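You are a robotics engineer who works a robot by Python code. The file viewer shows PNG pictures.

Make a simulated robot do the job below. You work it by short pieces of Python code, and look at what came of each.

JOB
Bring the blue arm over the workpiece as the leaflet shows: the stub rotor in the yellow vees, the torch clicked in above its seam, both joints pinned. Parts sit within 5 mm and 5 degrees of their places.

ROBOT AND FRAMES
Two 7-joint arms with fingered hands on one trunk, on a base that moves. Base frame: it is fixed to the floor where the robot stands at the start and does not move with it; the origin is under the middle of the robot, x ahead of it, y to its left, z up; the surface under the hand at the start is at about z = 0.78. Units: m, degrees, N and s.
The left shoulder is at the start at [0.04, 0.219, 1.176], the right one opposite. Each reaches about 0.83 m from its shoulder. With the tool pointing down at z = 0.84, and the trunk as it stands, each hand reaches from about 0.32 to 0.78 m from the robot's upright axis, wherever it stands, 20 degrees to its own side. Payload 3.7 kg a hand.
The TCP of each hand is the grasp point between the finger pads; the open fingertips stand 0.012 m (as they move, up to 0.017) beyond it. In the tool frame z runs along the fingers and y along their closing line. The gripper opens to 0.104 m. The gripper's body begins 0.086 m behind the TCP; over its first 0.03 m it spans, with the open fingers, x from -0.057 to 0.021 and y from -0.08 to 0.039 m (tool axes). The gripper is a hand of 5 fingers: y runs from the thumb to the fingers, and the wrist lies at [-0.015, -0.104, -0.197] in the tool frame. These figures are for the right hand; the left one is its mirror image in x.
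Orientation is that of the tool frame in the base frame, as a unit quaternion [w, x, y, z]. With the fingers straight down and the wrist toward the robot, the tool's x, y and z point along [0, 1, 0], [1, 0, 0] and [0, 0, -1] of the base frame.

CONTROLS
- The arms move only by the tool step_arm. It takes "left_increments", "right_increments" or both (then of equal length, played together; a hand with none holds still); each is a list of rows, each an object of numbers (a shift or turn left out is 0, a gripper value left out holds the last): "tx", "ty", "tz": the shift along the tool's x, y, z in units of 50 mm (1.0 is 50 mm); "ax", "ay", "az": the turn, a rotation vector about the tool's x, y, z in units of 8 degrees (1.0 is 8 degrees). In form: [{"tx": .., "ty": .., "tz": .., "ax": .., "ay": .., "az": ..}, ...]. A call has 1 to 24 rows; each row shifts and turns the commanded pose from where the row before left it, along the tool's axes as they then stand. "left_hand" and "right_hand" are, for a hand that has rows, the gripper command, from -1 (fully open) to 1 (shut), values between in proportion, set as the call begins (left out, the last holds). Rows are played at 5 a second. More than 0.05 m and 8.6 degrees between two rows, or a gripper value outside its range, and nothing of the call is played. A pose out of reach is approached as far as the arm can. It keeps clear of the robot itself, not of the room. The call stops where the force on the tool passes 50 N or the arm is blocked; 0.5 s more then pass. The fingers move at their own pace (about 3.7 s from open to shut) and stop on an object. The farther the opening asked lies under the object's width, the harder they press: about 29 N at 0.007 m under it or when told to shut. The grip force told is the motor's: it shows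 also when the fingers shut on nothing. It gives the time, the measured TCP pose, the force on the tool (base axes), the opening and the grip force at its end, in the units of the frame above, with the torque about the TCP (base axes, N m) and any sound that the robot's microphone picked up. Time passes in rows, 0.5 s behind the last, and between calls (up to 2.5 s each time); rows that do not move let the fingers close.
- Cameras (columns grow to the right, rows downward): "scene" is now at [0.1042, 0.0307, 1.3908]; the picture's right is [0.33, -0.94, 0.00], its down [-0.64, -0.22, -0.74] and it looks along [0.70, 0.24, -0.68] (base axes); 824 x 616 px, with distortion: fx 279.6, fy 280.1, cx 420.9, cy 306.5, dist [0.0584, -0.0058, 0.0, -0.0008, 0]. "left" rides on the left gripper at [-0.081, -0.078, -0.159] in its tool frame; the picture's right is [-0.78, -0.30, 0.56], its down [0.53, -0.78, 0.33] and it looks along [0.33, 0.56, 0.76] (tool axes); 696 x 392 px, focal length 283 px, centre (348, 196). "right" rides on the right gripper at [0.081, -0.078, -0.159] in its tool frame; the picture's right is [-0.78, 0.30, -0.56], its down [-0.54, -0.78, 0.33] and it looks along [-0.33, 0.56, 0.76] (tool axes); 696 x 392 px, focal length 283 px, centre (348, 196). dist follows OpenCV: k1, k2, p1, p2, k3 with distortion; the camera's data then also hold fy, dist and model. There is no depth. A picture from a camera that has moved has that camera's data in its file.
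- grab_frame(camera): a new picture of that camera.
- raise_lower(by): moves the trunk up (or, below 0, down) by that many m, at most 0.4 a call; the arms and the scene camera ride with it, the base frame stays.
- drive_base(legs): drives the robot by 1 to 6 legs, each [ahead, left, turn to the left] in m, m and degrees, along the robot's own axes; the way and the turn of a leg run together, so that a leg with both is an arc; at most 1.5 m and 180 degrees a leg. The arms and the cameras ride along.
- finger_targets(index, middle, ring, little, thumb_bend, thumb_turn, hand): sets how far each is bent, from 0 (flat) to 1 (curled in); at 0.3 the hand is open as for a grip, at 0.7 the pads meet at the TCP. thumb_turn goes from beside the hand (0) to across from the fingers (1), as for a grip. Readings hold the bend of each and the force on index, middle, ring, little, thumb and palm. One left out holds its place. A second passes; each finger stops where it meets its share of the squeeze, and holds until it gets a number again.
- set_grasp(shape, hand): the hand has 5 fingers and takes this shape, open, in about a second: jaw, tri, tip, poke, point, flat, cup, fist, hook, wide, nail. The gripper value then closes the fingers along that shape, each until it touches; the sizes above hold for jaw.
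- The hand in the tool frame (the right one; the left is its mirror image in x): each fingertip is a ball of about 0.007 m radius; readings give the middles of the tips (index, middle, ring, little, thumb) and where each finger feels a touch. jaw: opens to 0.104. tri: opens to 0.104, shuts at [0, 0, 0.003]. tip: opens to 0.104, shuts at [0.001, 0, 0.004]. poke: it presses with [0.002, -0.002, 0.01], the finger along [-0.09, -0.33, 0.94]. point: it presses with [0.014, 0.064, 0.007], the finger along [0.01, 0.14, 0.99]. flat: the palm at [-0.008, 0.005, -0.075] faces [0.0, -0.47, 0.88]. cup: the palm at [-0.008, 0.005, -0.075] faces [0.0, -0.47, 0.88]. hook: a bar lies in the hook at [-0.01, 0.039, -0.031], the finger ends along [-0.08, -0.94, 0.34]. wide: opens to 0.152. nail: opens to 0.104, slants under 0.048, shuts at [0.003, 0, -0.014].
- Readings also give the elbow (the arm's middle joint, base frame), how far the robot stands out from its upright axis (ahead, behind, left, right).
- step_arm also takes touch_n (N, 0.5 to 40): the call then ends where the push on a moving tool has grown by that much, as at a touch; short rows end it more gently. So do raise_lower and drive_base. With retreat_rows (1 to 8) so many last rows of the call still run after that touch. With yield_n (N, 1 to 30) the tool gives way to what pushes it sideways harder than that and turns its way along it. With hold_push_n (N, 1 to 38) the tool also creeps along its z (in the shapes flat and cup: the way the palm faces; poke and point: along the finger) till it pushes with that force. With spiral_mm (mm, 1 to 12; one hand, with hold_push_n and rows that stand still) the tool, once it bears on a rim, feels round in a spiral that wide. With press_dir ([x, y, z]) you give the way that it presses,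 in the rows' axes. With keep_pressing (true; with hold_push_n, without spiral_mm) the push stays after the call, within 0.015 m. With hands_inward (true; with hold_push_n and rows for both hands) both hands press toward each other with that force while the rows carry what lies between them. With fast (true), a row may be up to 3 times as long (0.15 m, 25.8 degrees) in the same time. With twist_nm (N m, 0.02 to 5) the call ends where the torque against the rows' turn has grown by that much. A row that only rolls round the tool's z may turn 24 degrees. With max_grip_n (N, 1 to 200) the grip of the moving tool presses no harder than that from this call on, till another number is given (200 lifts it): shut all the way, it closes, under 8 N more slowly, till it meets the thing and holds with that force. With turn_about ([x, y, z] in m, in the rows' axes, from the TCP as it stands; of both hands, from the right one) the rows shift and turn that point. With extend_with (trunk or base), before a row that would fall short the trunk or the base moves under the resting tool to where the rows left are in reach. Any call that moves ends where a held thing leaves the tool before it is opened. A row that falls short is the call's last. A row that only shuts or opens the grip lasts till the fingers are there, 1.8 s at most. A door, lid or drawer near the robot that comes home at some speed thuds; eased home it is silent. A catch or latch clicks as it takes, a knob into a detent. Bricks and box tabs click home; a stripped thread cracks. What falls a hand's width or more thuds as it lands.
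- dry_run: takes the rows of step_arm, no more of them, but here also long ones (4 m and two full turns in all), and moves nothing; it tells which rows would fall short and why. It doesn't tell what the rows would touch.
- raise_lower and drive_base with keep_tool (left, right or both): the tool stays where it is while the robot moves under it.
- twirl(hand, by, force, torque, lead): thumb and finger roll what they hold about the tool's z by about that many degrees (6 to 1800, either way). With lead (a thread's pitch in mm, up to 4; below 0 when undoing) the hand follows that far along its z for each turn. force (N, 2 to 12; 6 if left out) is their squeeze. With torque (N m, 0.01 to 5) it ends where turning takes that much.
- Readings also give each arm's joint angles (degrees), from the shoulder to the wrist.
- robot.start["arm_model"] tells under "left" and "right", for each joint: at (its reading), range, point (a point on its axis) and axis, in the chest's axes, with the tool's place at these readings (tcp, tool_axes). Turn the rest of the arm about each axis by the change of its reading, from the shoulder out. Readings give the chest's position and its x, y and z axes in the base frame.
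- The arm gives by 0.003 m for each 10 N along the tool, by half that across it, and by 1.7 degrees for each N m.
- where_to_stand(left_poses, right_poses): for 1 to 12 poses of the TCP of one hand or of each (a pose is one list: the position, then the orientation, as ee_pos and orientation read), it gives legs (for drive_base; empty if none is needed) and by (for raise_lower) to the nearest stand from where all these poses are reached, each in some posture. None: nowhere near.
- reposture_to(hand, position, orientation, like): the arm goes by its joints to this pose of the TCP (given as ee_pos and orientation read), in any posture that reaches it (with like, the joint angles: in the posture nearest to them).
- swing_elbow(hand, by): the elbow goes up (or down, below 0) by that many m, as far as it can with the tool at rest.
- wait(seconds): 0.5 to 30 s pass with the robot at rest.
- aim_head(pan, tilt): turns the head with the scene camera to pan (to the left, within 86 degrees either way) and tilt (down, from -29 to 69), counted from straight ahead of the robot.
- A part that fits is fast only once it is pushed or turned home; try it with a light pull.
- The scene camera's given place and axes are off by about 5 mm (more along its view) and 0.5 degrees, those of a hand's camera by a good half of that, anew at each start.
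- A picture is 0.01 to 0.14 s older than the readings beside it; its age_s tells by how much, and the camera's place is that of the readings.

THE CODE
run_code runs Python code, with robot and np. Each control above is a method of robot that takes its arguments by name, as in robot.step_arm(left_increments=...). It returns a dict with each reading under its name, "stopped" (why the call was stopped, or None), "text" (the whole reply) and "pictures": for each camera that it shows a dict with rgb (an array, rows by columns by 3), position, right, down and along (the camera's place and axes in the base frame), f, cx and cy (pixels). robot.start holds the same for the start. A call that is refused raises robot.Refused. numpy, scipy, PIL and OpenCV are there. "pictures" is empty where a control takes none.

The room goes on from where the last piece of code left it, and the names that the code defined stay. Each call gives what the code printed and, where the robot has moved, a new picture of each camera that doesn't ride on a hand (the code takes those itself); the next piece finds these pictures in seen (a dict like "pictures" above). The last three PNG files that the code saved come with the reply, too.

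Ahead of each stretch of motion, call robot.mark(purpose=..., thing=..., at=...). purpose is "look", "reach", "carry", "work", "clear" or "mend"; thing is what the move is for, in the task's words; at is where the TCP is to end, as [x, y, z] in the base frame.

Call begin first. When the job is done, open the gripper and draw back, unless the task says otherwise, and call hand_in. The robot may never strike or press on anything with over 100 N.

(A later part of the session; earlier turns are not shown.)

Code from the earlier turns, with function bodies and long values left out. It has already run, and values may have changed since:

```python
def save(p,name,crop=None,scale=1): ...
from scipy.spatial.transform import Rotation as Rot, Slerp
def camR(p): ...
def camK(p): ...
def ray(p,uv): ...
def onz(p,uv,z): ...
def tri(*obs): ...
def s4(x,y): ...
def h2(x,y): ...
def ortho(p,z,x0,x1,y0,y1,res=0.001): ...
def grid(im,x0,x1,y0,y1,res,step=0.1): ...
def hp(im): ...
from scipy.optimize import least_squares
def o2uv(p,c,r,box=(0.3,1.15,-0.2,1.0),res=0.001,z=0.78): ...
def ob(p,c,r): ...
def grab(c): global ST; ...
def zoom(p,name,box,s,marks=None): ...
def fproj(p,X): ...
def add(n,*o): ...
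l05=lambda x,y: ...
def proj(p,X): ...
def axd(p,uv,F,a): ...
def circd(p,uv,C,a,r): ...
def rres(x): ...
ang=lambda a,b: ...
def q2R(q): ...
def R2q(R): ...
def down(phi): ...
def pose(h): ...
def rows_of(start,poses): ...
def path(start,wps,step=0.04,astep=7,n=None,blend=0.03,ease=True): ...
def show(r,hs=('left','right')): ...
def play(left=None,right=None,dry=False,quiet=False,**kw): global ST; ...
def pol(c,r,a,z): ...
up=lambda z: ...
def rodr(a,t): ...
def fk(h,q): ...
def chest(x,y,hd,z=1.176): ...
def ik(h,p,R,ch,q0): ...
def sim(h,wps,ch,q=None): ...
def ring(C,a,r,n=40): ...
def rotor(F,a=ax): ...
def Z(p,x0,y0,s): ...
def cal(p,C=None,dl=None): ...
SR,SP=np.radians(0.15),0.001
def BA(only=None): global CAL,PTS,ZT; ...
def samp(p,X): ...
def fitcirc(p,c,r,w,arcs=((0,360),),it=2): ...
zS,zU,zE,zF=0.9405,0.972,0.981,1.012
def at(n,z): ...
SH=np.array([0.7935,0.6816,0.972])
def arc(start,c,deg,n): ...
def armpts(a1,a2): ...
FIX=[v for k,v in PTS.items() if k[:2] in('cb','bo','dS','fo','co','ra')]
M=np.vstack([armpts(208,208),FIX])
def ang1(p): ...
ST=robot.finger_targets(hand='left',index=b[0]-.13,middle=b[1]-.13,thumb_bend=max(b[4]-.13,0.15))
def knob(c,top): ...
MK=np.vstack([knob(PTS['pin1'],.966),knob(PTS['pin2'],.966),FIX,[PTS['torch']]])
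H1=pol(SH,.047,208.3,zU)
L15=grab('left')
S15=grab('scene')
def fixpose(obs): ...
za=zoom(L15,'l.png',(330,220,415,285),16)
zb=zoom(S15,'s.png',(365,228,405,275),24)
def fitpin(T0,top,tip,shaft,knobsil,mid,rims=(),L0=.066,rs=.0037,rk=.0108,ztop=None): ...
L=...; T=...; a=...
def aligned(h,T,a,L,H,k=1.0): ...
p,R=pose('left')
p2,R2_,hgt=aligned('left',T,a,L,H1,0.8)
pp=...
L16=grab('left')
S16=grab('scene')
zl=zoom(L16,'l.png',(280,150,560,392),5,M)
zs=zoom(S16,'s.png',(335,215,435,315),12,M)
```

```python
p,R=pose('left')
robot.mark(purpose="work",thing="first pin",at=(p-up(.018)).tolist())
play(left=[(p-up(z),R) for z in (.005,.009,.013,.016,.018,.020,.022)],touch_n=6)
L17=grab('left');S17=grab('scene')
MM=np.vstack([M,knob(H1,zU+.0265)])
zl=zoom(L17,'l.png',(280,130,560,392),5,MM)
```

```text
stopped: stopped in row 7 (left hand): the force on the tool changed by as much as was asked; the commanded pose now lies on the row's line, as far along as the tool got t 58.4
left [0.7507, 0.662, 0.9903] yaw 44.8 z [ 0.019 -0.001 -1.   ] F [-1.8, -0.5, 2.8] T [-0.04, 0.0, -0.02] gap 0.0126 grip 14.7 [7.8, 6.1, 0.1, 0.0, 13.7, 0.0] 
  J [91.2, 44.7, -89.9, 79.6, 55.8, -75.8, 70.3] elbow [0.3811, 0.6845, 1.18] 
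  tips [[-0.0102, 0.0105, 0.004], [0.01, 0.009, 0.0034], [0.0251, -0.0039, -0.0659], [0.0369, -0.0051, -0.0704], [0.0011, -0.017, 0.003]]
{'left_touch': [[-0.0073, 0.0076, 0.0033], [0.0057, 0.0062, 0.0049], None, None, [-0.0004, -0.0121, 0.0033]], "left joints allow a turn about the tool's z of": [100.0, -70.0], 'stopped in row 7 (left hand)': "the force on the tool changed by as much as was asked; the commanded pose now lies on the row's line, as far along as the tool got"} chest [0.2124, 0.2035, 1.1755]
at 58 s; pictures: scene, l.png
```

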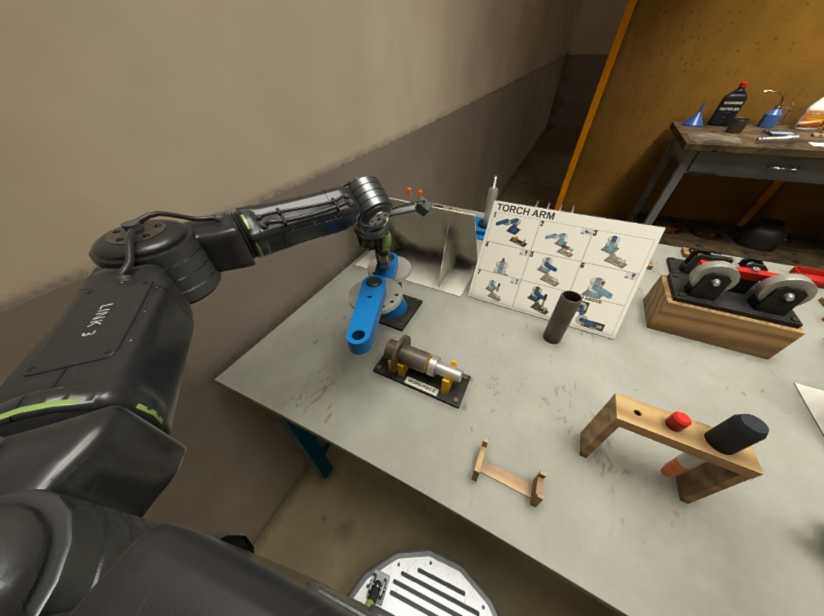

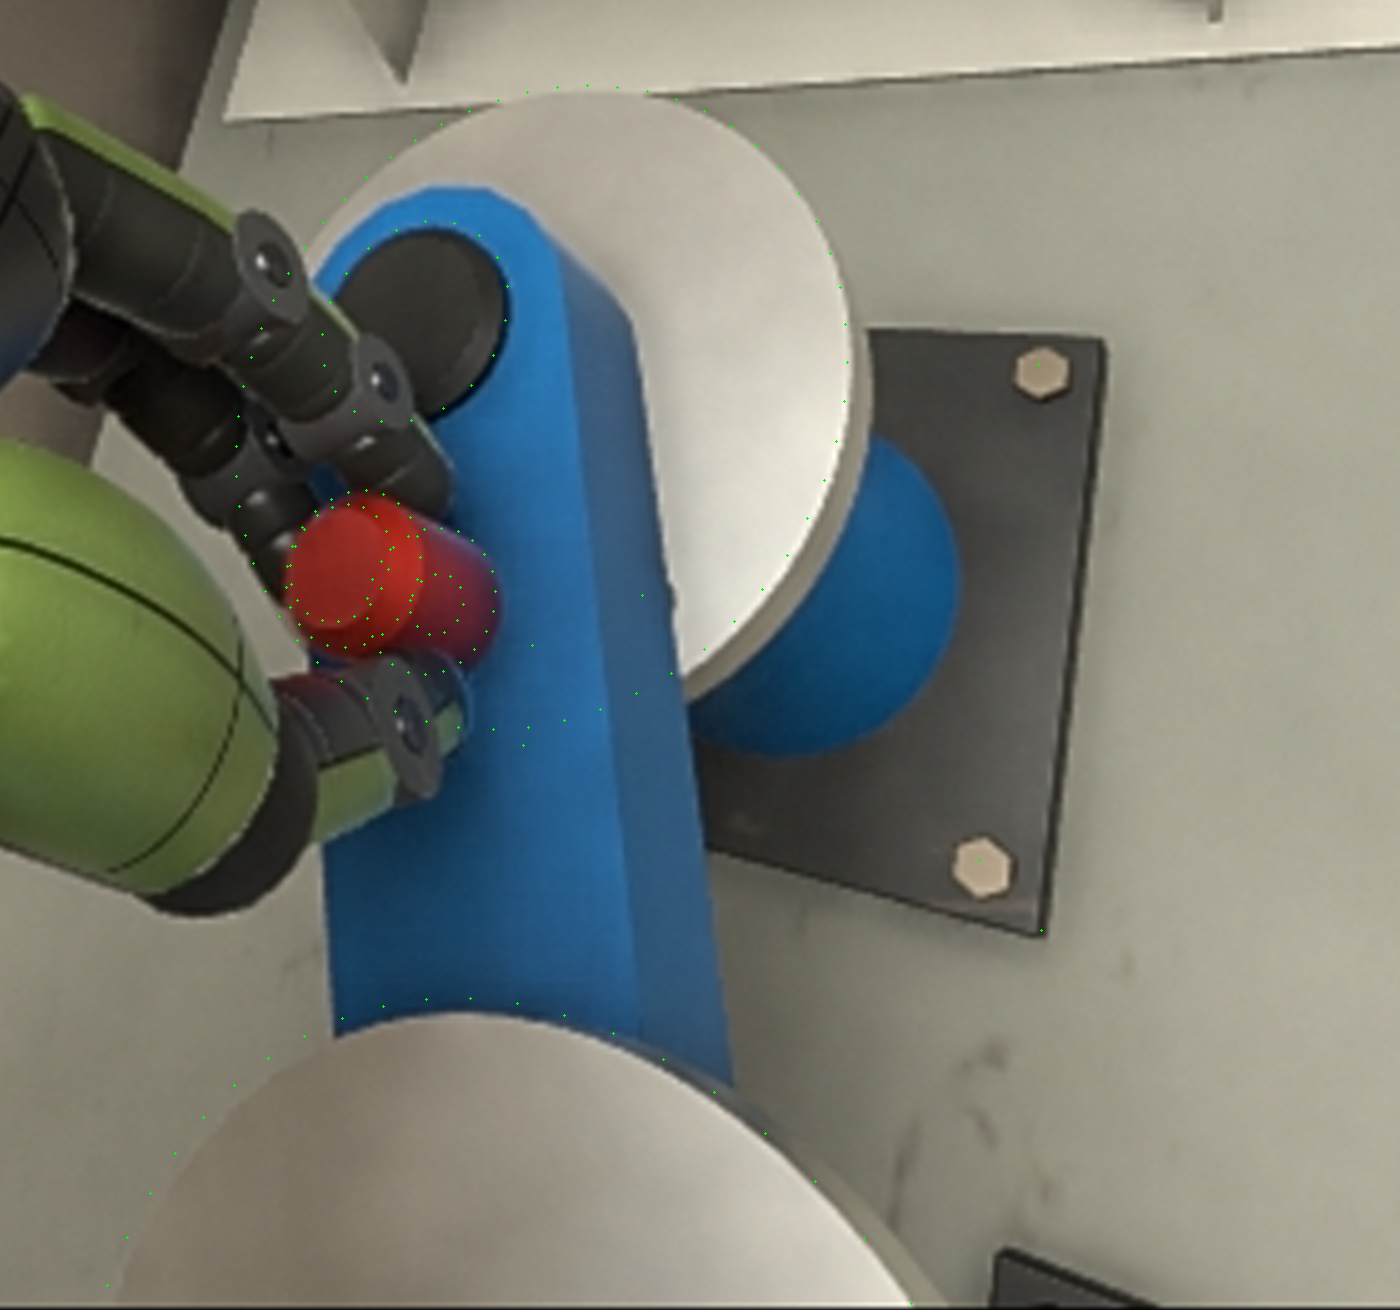

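```python
EL=pol(SH,.1602,208.2,zF)
c=fitcirc(S17,pol(EL,.15,210,zF),.0113,.004);d=c[0]-EL;A2=np.degrees(np.arctan2(d[1],d[0]))%360;print(c,A2,np.hypot(*d[:2]))
P2=np.array([PTS['pin2'][0],PTS['pin2'][1],0.9565]);H2=pol(EL,.047,268.2,zF);TH=pol(EL,.15,268.2,zF)
p,R=pose('left');LP=np.array([0.50,0.72,1.11])
play(left=[(p+up(.06),R),(pol(EL,.115,A2,1.06),down(A2-270)),(pol(EL,.115,A2,.999),down(A2-270))]+[(pol(EL,.115,a,.999),down(a-270)) for a in (230,250,269)]+[(pol(EL,.115,268,1.06),down(-2)),(LP,down(-15))],dry=True)
play(right=[(P2+up(.1),down(46)),(P2,down(46)),(P2+up(.13),down(46)),(H2+up(.09),down(46)),(H2+up(.015),down(46))],dry=True)
ch=(np.array(ST['chest position']),np.array(ST['chest axes']).T)
sim('right',[('p2up',P2+up(.1),down(46)),('p2',P2,down(46)),('H2up',H2+up(.09),down(46)),('H2',H2+up(.015),down(46)),('torch',PTS['torch']-up(.025),down(10)),('torchup',PTS['torch']+up(.18),down(10)),('THup',TH+up(.18),down(30)),('TH',TH+up(.04),down(30))],ch)
sim('left',[('f',pol(EL,.115,A2,1),down(A2-270)),('f2',pol(EL,.115,268,1),down(-2)),('park',LP,down(-15))],ch)
```

```text
(array([0.5224, 0.5303, 1.012 ]), np.float64(0.0113), 0.00018) 210.17975220224082 0.15029472509195219
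every row is in reach
left fingertips at the last pose, as now bent (base frame): [[0.507, 0.708, 1.105], [0.511, 0.728, 1.106], [0.502, 0.746, 1.175], [0.504, 0.758, 1.18], [0.483, 0.726, 1.106]]
right hand would fall short: row 4, 5 (row 4: the arm would meet the other arm; short by 0.039 m and 0.0 degrees; another posture of the arm reaches the last pose; with extend_with the robot looks for a place from which the rows are in reach)
right fingertips at the last pose, as now bent (base frame): [[0.677, 0.596, 1.023], [0.689, 0.584, 1.023], [0.701, 0.573, 1.027], [0.713, 0.563, 1.041], [0.618, 0.527, 1.025]]
   right p2up err 0.1 [  88.   75.  -72.  118.  -90.   68. -168.] elbow [ 0.47 -0.27  1.18] v -0.33
   right p2 err 0.0 [  77.   77.  -79.  120. -102.   53. -167.] elbow [ 0.46 -0.28  1.16] v -0.34
   right H2up err 1.8 [ 107.  -19.  -90.   51.  -98.   67. -137.] elbow [0.54 0.18 1.26] v 0.11
   right H2 err 0.0 [ 100.  -18.  -96.   56. -104.   62. -132.] elbow [0.56 0.18 1.23] v 0.10
   right torch err 0.0 [ 108.   81. -109.  127. -119.   65. -123.] elbow [ 0.44 -0.29  1.19] v -0.35
   right torchup err 0.0 [ 129.   71.  -94.  113.  -92.   90. -136.] elbow [ 0.46 -0.27  1.25] v -0.33
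   right THup err 0.0 [ 122.   -4.  -91.   71.  -91.   79. -118.] elbow [0.55 0.1  1.34] v 0.02
   right TH err 0.0 [ 111.   -2. -101.   85. -104.   69. -103.] elbow [0.58 0.1  1.29] v 0.02
   left f err 0.0 [ 85.  73. -81. 109. 114. -66. -41.] elbow [0.24 0.74 1.17] v 0.70
   left f2 err 0.0 [ 88.  55. -84. 116.  64. -69.  50.] elbow [0.33 0.71 1.17] v 0.66
   left park err 0.0 [ 97.  90. -73. 102. 105. -78. -15.] elbow [0.14 0.74 1.19] v 0.71
at 58 s; pictures: scene
```

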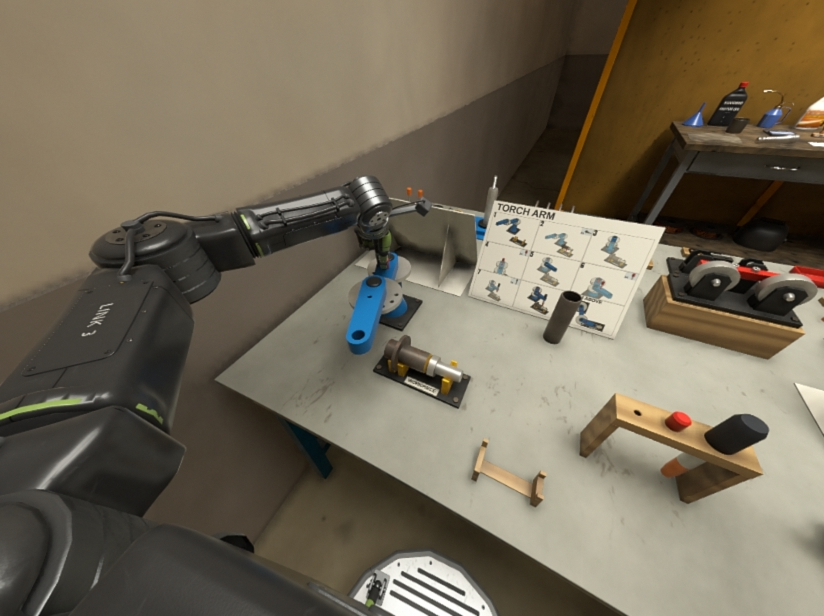

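```python
robot.mark(purpose="reach",thing="second pin",at=P2.tolist())
ST=robot.set_grasp(shape='tri',hand='right')
p,R=pose('left')
robot.mark(purpose="clear",thing="first pin",at=(p+up(.04)).tolist())
play(left=[(p,R),(p+up(.002),R),(p+up(.012),R),(p+up(.035),R)],left_hand=0.25)
assert ST['stopped'] is None and ST['left_finger_gap']>0.03
g=pol(EL,.115,A2,1.003)
robot.mark(purpose="reach",thing="blue arm (forearm)",at=g.tolist())
p,R=pose('left')
pl=path((p,R),[(p+[-.015,-.01,.035],down(38)),(g+up(.06),down(A2-270)),(g+up(.045),down(A2-270))],step=.035,astep=7.5)
pr=path(pose('right'),[(P2+up(.11),down(43)),(P2+up(.075),down(44))],n=len(pl))
print(len(pl));play(left=pl,right=pr,left_hand=-0.4,right_hand=0.15)
L18=grab('left');S18=grab('scene');R18=grab('right')
MM=np.vstack([armpts(208.2,A2),knob(H1,zU+.0265),FIX])
zl=zoom(L18,'l.png',(200,0,696,392),3,MM);zs=zoom(S18,'s.png',(320,235,440,365),10,MM);zr=zoom(R18,'r.png',(100,100,450,392),4,MK)
```

```text
stopped: None t 61.5
left [0.7509, 0.6643, 1.0253] yaw 44.7 z [ 0.019 -0.001 -1.   ] F [-0.4, 1.0, 1.1] T [0.0, -0.03, -0.01] gap 0.0392 grip 0.0 [0.0, 0.0, 0.0, 0.0, 0.0, 0.1] 
  J [94.1, 44.6, -87.9, 79.1, 57.7, -79.2, 67.6] elbow [0.3778, 0.6859, 1.1947] 
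  tips [[-0.0091, 0.0263, 0.0036], [0.0088, 0.0267, 0.0042], [0.0252, -0.0065, -0.0558], [0.0378, -0.0072, -0.0615], [-0.0002, -0.0274, 0.0037]]
{"left joints allow a turn about the tool's z of": [100.0, -70.0]} chest [0.2129, 0.2038, 1.1755]
16
stopped: None t 65.8
left [0.5541, 0.5455, 1.048] yaw -59.6 z [ 0.002 -0.001 -1.   ] F [0.3, -0.3, -0.5] T [0.03, 0.0, 0.0] gap 0.0728 grip 0.0 [0.0, 0.0, 0.1, 0.0, 0.0, 0.0] 
  J [89.6, 71.6, -76.1, 108.9, 115.9, -72.4, -36.7] elbow [0.2428, 0.7438, 1.1787] 
  tips [[-0.0091, 0.0424, 0.0043], [0.0096, 0.0438, 0.0036], [0.0252, -0.0065, -0.0558], [0.0378, -0.0072, -0.0615], [-0.0003, -0.0452, 0.0029]]
right [0.7004, 0.0442, 1.0326] yaw 43.7 z [ 0.003  0.001 -1.   ] F [0.4, 0.8, 0.1] T [-0.01, 0.01, 0.0] gap 0.0424 grip 0.0 [0.1, 0.1, 0.0, 0.0, 0.1, 0.1] 
  J [84.9, 76.9, -73.1, 120.9, -94.6, 64.8, -164.2] elbow [0.461, -0.2734, 1.1761] 
  tips [[0.0084, 0.0296, 0.0041], [-0.0089, 0.0287, 0.004], [-0.0249, -0.0072, -0.0549], [-0.0352, -0.008, -0.0615], [0.0004, -0.0289, 0.003]]
{"left joints allow a turn about the tool's z of": [150.0, -200.0], "right joints allow a turn about the tool's z of": [340.0, 0.0]} chest [0.2138, 0.2048, 1.1752]
at 66 s; pictures: scene, l.png, s.png, r.png
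```

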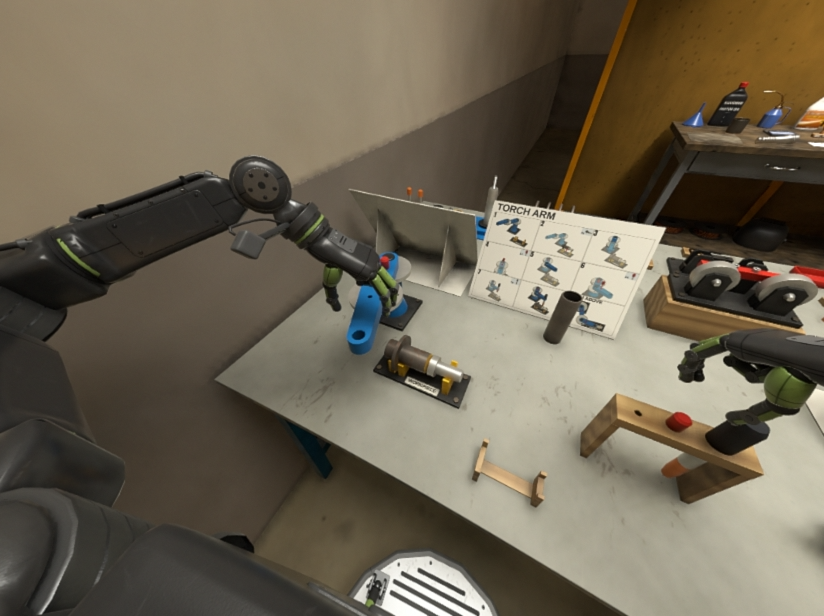

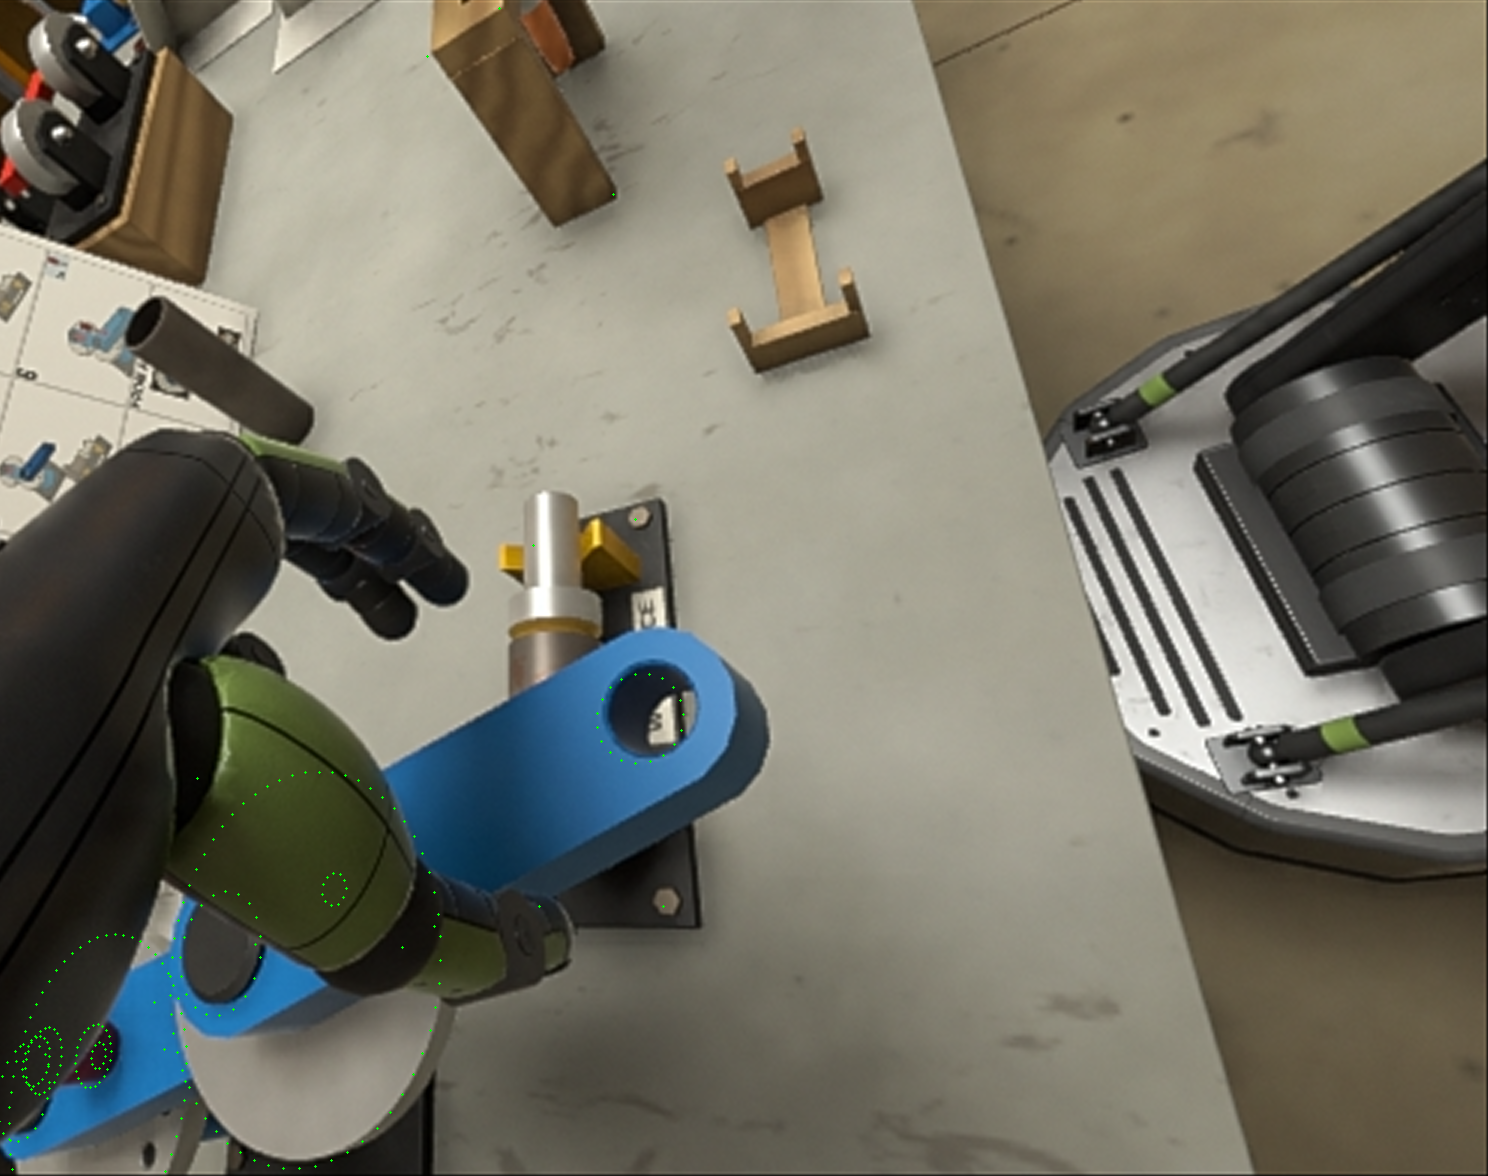

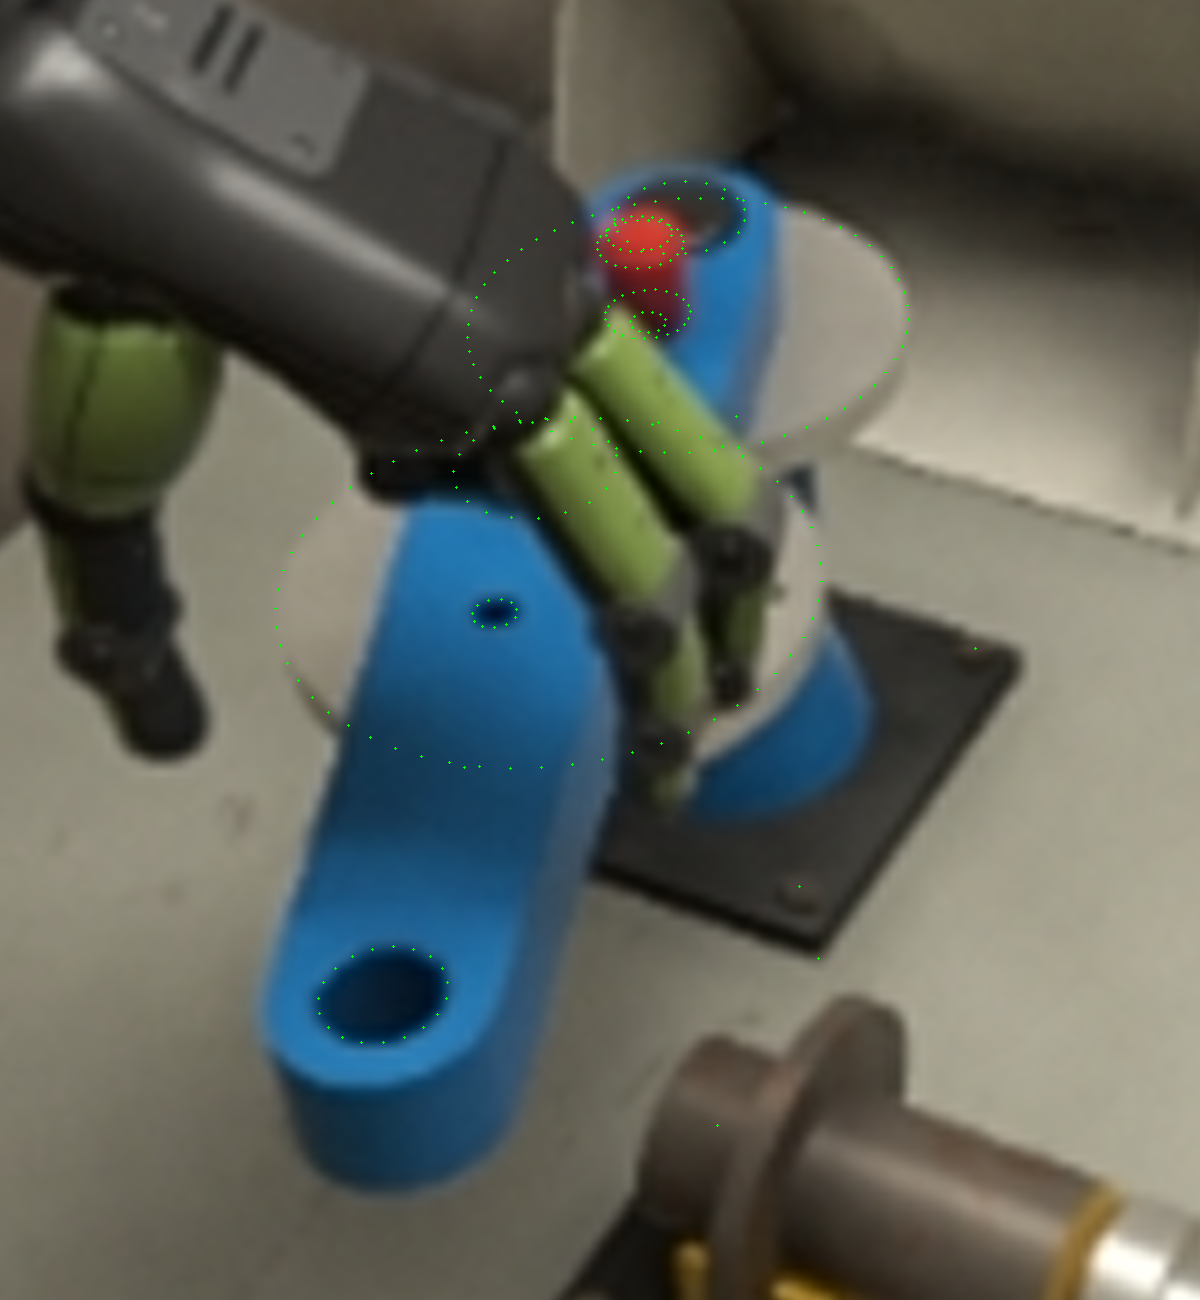

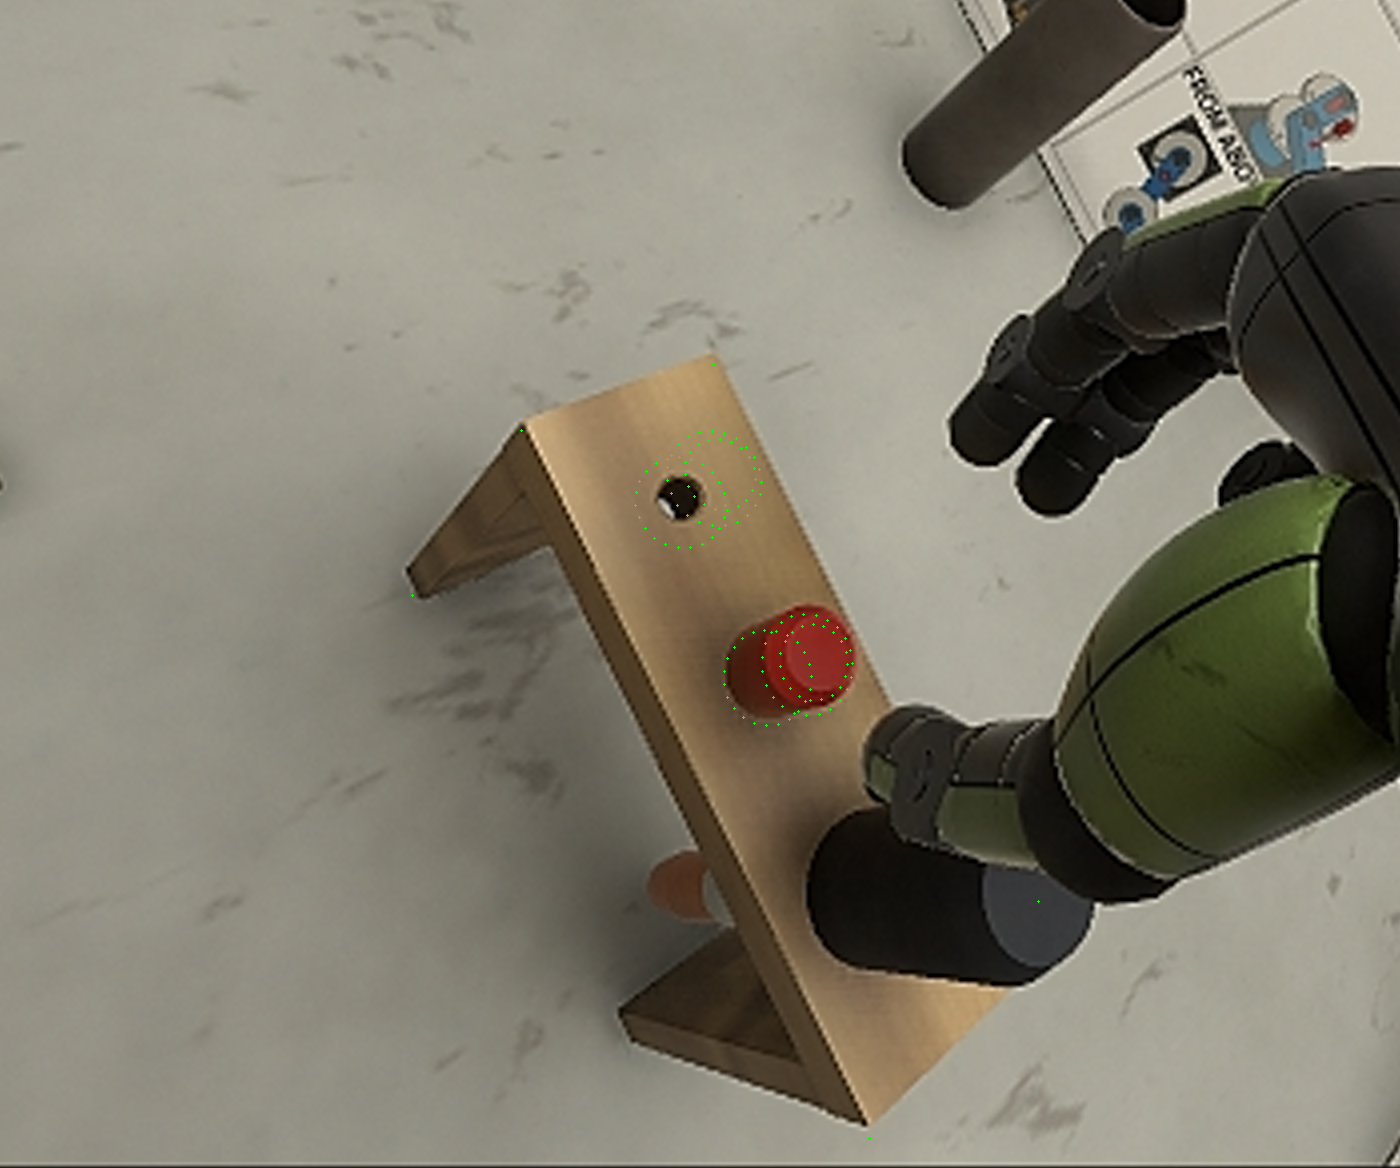

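```python
pl=path(pose('left'),[(g,down(A2-270))],n=5)
p,R=pose('right');pr=path((p,R),[(p+[0.0003,-0.001,-0.0755],R)],n=5)
play(left=pl,right=pr,left_hand=-0.2,right_hand=0.28)
assert ST['stopped'] is None and max(ST['right_finger forces'])<1
play(left=[pose('left')]*3,right=[pose('right')]*3,left_hand=1.0,right_hand=1.0,max_grip_n=15)
L19=grab('left');S19=grab('scene');R19=grab('right')
zl=zoom(L19,'l.png',(200,0,696,392),3,MM);zs=zoom(S19,'s.png',(320,235,440,365),10,MM);zr=zoom(R19,'r.png',(200,150,480,392),5,MK)
```

```text
stopped: None t 67.0
left [0.5522, 0.5493, 1.0026] yaw -59.6 z [ 0.  0. -1.] F [0.6, 0.7, 0.0] T [-0.01, 0.02, 0.0] gap 0.0612 grip 0.1 [0.0, 0.0, 0.0, 0.1, 0.0, 0.1] 
  J [83.9, 73.0, -77.9, 110.1, 113.4, -66.9, -40.1] elbow [0.2344, 0.7409, 1.1663] 
  tips [[-0.0089, 0.0388, 0.0042], [0.0094, 0.0369, 0.0036], [0.0252, -0.0065, -0.0558], [0.0378, -0.0072, -0.0615], [-0.0002, -0.0388, 0.0029]]
right [0.6999, 0.0413, 0.9549] yaw 43.7 z [ 0.001  0.002 -1.   ] F [-0.7, -0.1, 0.7] T [-0.01, -0.02, -0.01] gap 0.0381 grip 0.2 [0.0, 0.0, 0.0, 0.0, 0.0, 0.0] 
  J [75.1, 78.0, -77.9, 121.6, -104.0, 53.5, -163.3] elbow [0.4575, -0.277, 1.1566] 
  tips [[0.0082, 0.0259, 0.0042], [-0.0086, 0.0262, 0.0039], [-0.0249, -0.0072, -0.0549], [-0.0352, -0.008, -0.0615], [-0.0003, -0.0265, 0.0037]]
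{"left joints allow a turn about the tool's z of": [150.0, -180.0], "right joints allow a turn about the tool's z of": [340.0, 0.0]} chest [0.2138, 0.2048, 1.1752]
stopped: None t 69.1
left [0.5522, 0.5492, 1.0028] yaw -59.6 z [ 0.002 -0.001 -1.   ] F [-0.6, 0.1, 1.0] T [-0.02, 0.01, -0.01] gap 0.0379 grip 15.3 [7.5, 6.9, 0.0, 0.1, 13.9, 0.0] 
  J [83.9, 73.1, -77.9, 110.1, 113.4, -66.9, -40.0] elbow [0.2344, 0.7409, 1.1663] 
  tips [[-0.0094, 0.025, 0.0037], [0.0092, 0.026, 0.0043], [0.025, -0.0072, -0.0632], [0.0359, -0.0074, -0.068], [-0.0001, -0.0284, 0.0033]]
right [0.6997, 0.0411, 0.9553] yaw 43.6 z [ 0.003  0.001 -1.   ] F [0.0, 0.2, 0.2] T [0.0, -0.03, 0.04] gap 0.0117 grip 10.6 [6.8, 4.9, 0.0, 0.0, 10.7, 0.0] 
  J [75.2, 78.1, -77.9, 121.6, -103.9, 53.5, -163.3] elbow [0.4559, -0.2792, 1.1583] 
  tips [[0.009, 0.0128, 0.0056], [-0.0089, 0.0114, 0.0039], [-0.0256, -0.0078, -0.0624], [-0.036, -0.0069, -0.068], [-0.0001, -0.0158, 0.0028]]
{'left_mean force': [0.14, -0.16, -0.07], 'left_touch': [[-0.009, 0.0208, 0.0044], [0.0094, 0.0217, 0.0037], None, None, [0.0002, -0.0234, 0.0024]], 'right_mean force': [0.13, 0.22, 0.12], 'right_touch': [[0.0066, 0.0089, 0.0049], [-0.0049, 0.008, 0.0039], None, None, [0.0003, -0.0114, 0.0031]], "left joints allow a turn about the tool's z of": [150.0, -180.0], "right joints allow a turn about the tool's z of": [340.0, 0.0]} chest [0.2138, 0.2047, 1.1752]
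at 69 s; pictures: scene, l.png, s.png, r.png
```

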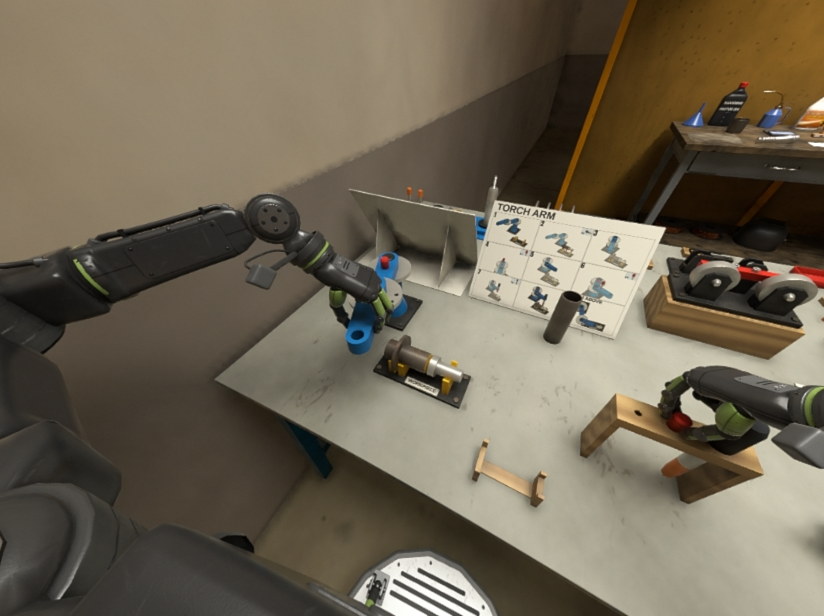

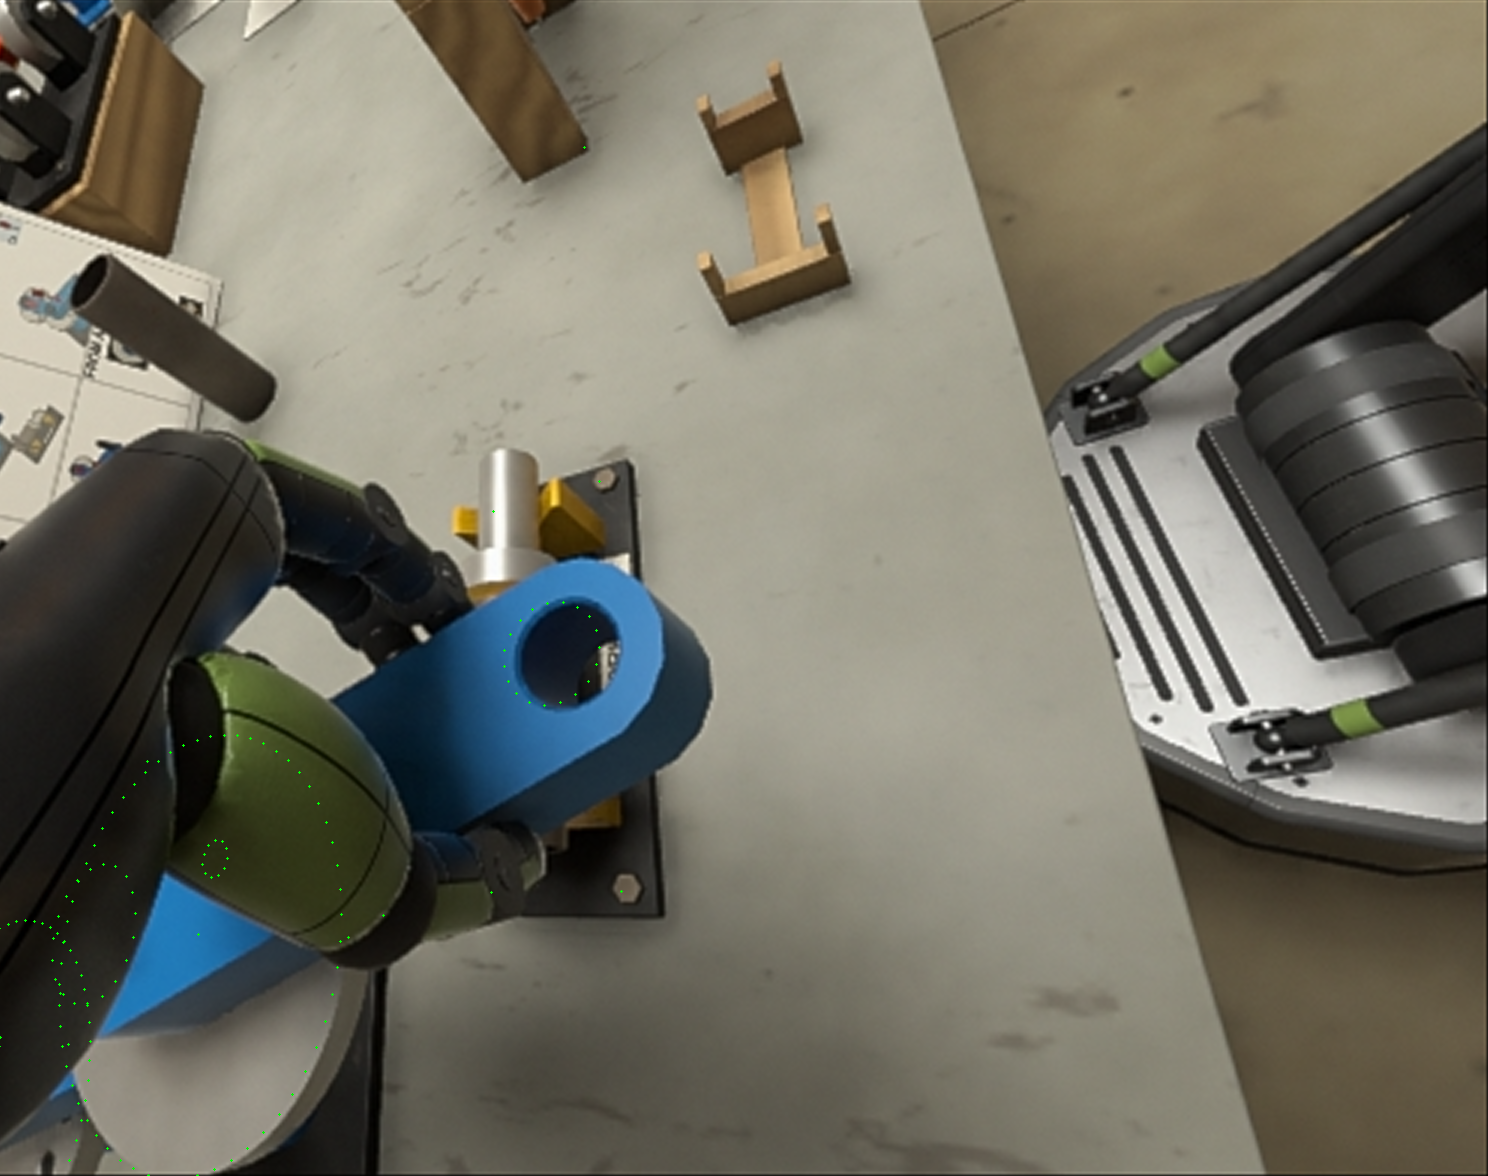

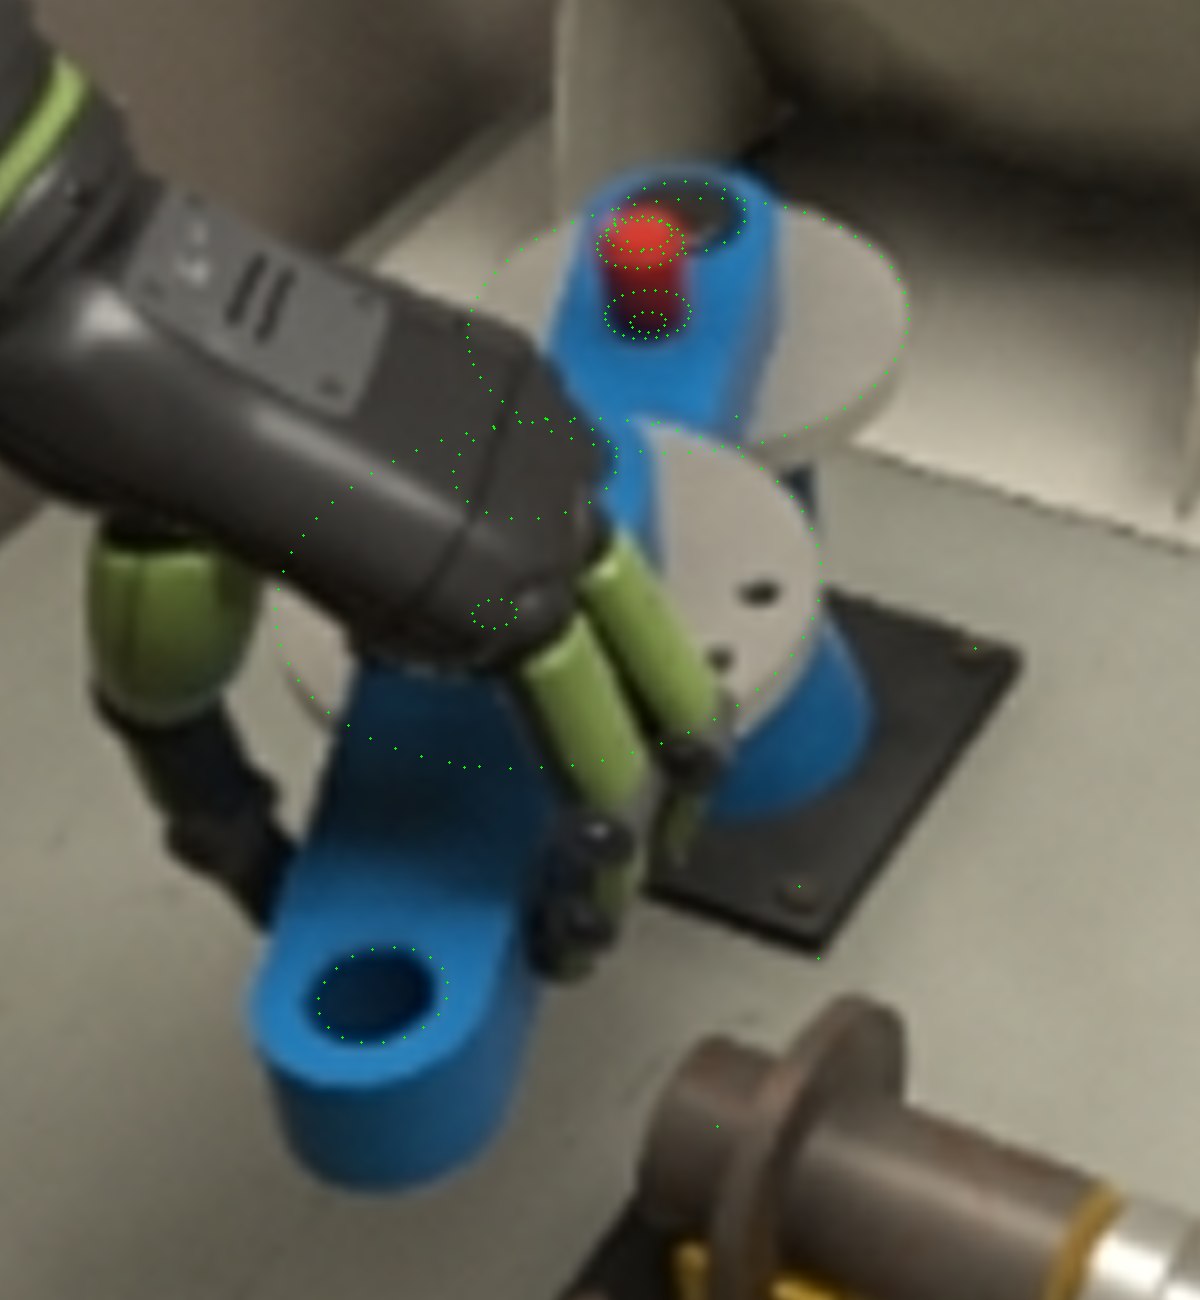

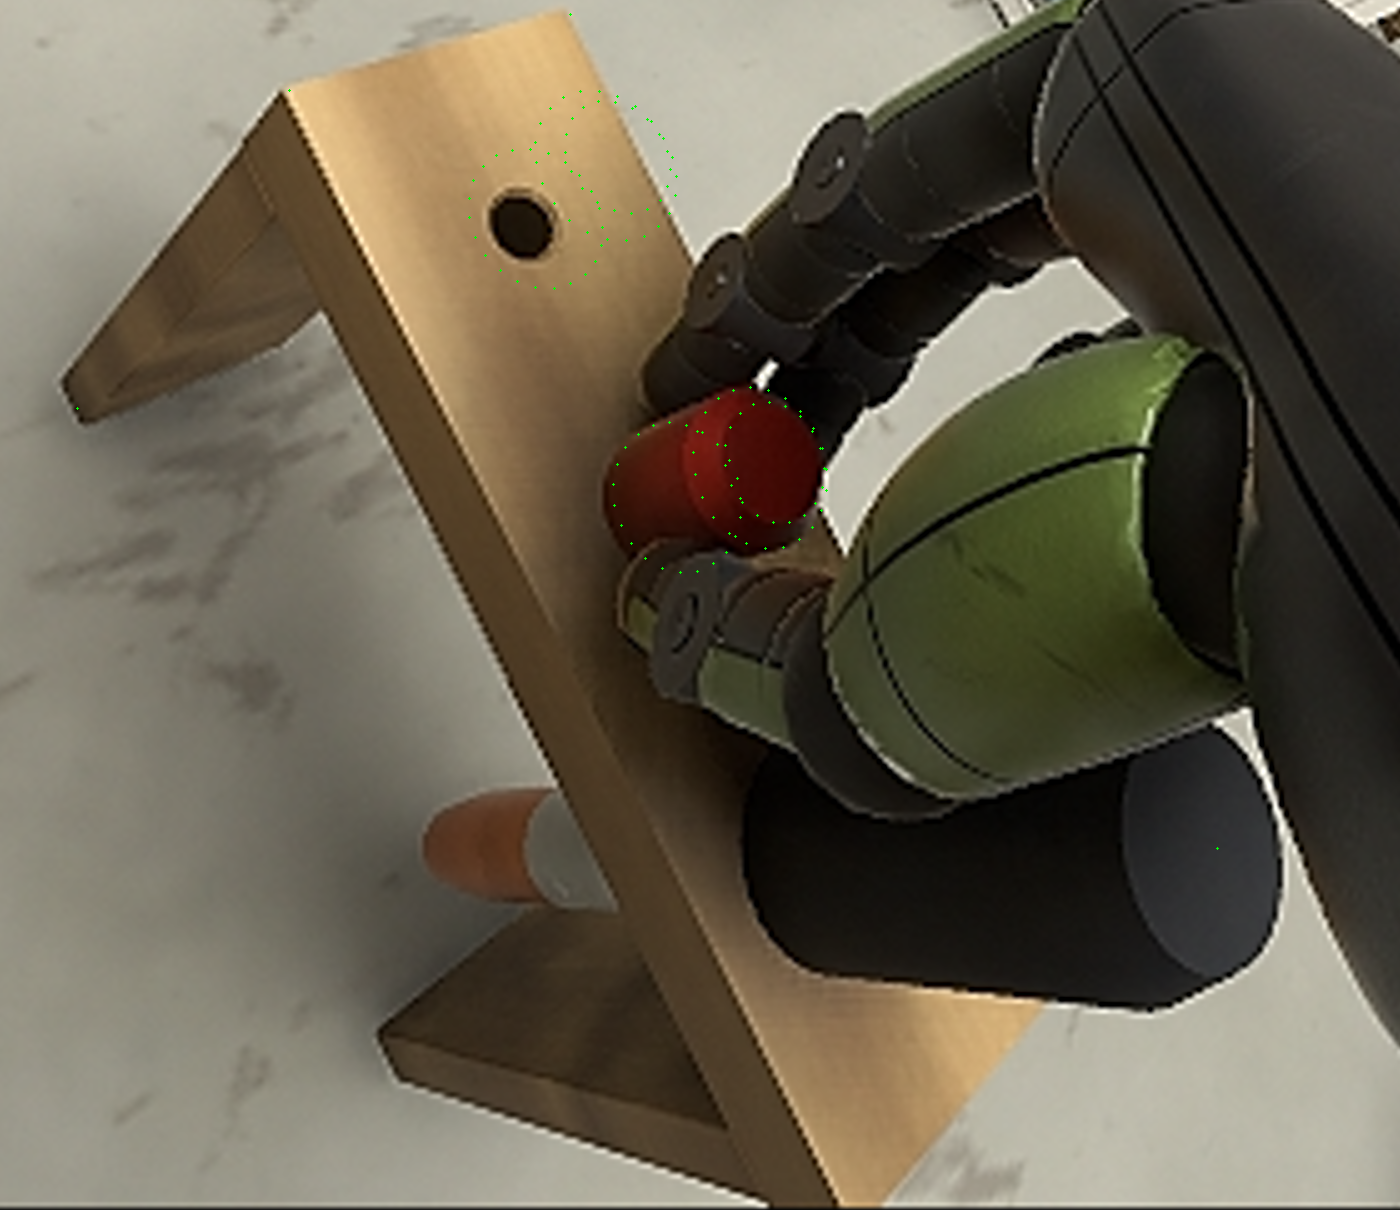

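```python
c=fitcirc(S19,pol(EL,.15,209.5,zF),.0113,.004);d=c[0]-EL;A2=np.degrees(np.arctan2(d[1],d[0]))%360;print(c,A2)
pl=arc(pose('left'),EL,268.2-A2,12)
p,R=pose('right');pr=[(p+up(z),R) for z in (.003,.009,.018,.03,.043,.057,.071,.085,.098,.11,.118,.122)]
robot.mark(purpose="work",thing="blue arm (forearm)",at=pl[-1][0].tolist())
play(left=pl,right=pr)
L20=grab('left');S20=grab('scene');R20=grab('right')
MM=np.vstack([armpts(208.2,268.2),knob(H1,zU+.0265),FIX,ring(pol(EL,.047,238.2,zE),[0,0,1],.005,12),ring(pol(EL,.047,298.2,zE),[0,0,1],.005,12)])
zl=zoom(L20,'l.png',(150,50,600,392),3.5,MM);zs=zoom(S20,'s.png',(330,235,480,365),9,MM);zr=zoom(R20,'r.png',(200,150,480,392),5)
```

```text
(array([0.5212, 0.5321, 1.012 ]), np.float64(0.0113), 0.00019) 209.3836794581253
stopped: None t 72.0
left [0.6496, 0.4873, 1.0033] yaw -1.1 z [-0.001 -0.001 -1.   ] F [-0.7, -1.3, 2.1] T [-0.05, -0.02, -0.09] gap 0.037 grip 15.0 [7.5, 6.6, 0.0, 0.0, 14.8, 0.0] 
  J [89.6, 53.9, -84.7, 116.4, 63.9, -70.0, 51.8] elbow [0.3396, 0.7119, 1.1774] 
  tips [[-0.008, 0.0254, 0.0037], [0.0092, 0.026, 0.0043], [0.0257, -0.0046, -0.0654], [0.0371, -0.0047, -0.0712], [-0.0001, -0.0284, 0.0033]]
right [0.7002, 0.0414, 1.0788] yaw 44.1 z [ 0.001  0.002 -1.   ] F [-0.6, 0.3, -0.8] T [-0.02, 0.01, -0.01] gap 0.0099 grip 10.1 [7.0, 4.4, 0.0, 0.1, 10.4, 0.0] 
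  J [87.7, 75.0, -67.0, 118.3, -89.5, 72.5, -165.6] elbow [0.4733, -0.2683, 1.1803] 
  tips [[0.009, 0.0128, 0.0056], [-0.0089, 0.0114, 0.0039], [-0.0245, -0.005, -0.0654], [-0.0371, -0.0065, -0.0706], [-0.0001, -0.0158, 0.0028]]
{'left_touch': [[-0.0077, 0.0202, 0.0038], [0.0092, 0.0212, 0.0043], None, None, [0.0003, -0.0238, 0.0032]], 'right_touch': [[0.0078, 0.0091, 0.0053], [-0.0049, 0.0081, 0.0037], None, None, [0.0011, -0.0116, 0.0032]], "left joints allow a turn about the tool's z of": [200.0, -150.0], "right joints allow a turn about the tool's z of": [340.0, 0.0]} chest [0.2135, 0.2049, 1.176]
at 72 s; pictures: scene, l.png, s.png, r.png
```

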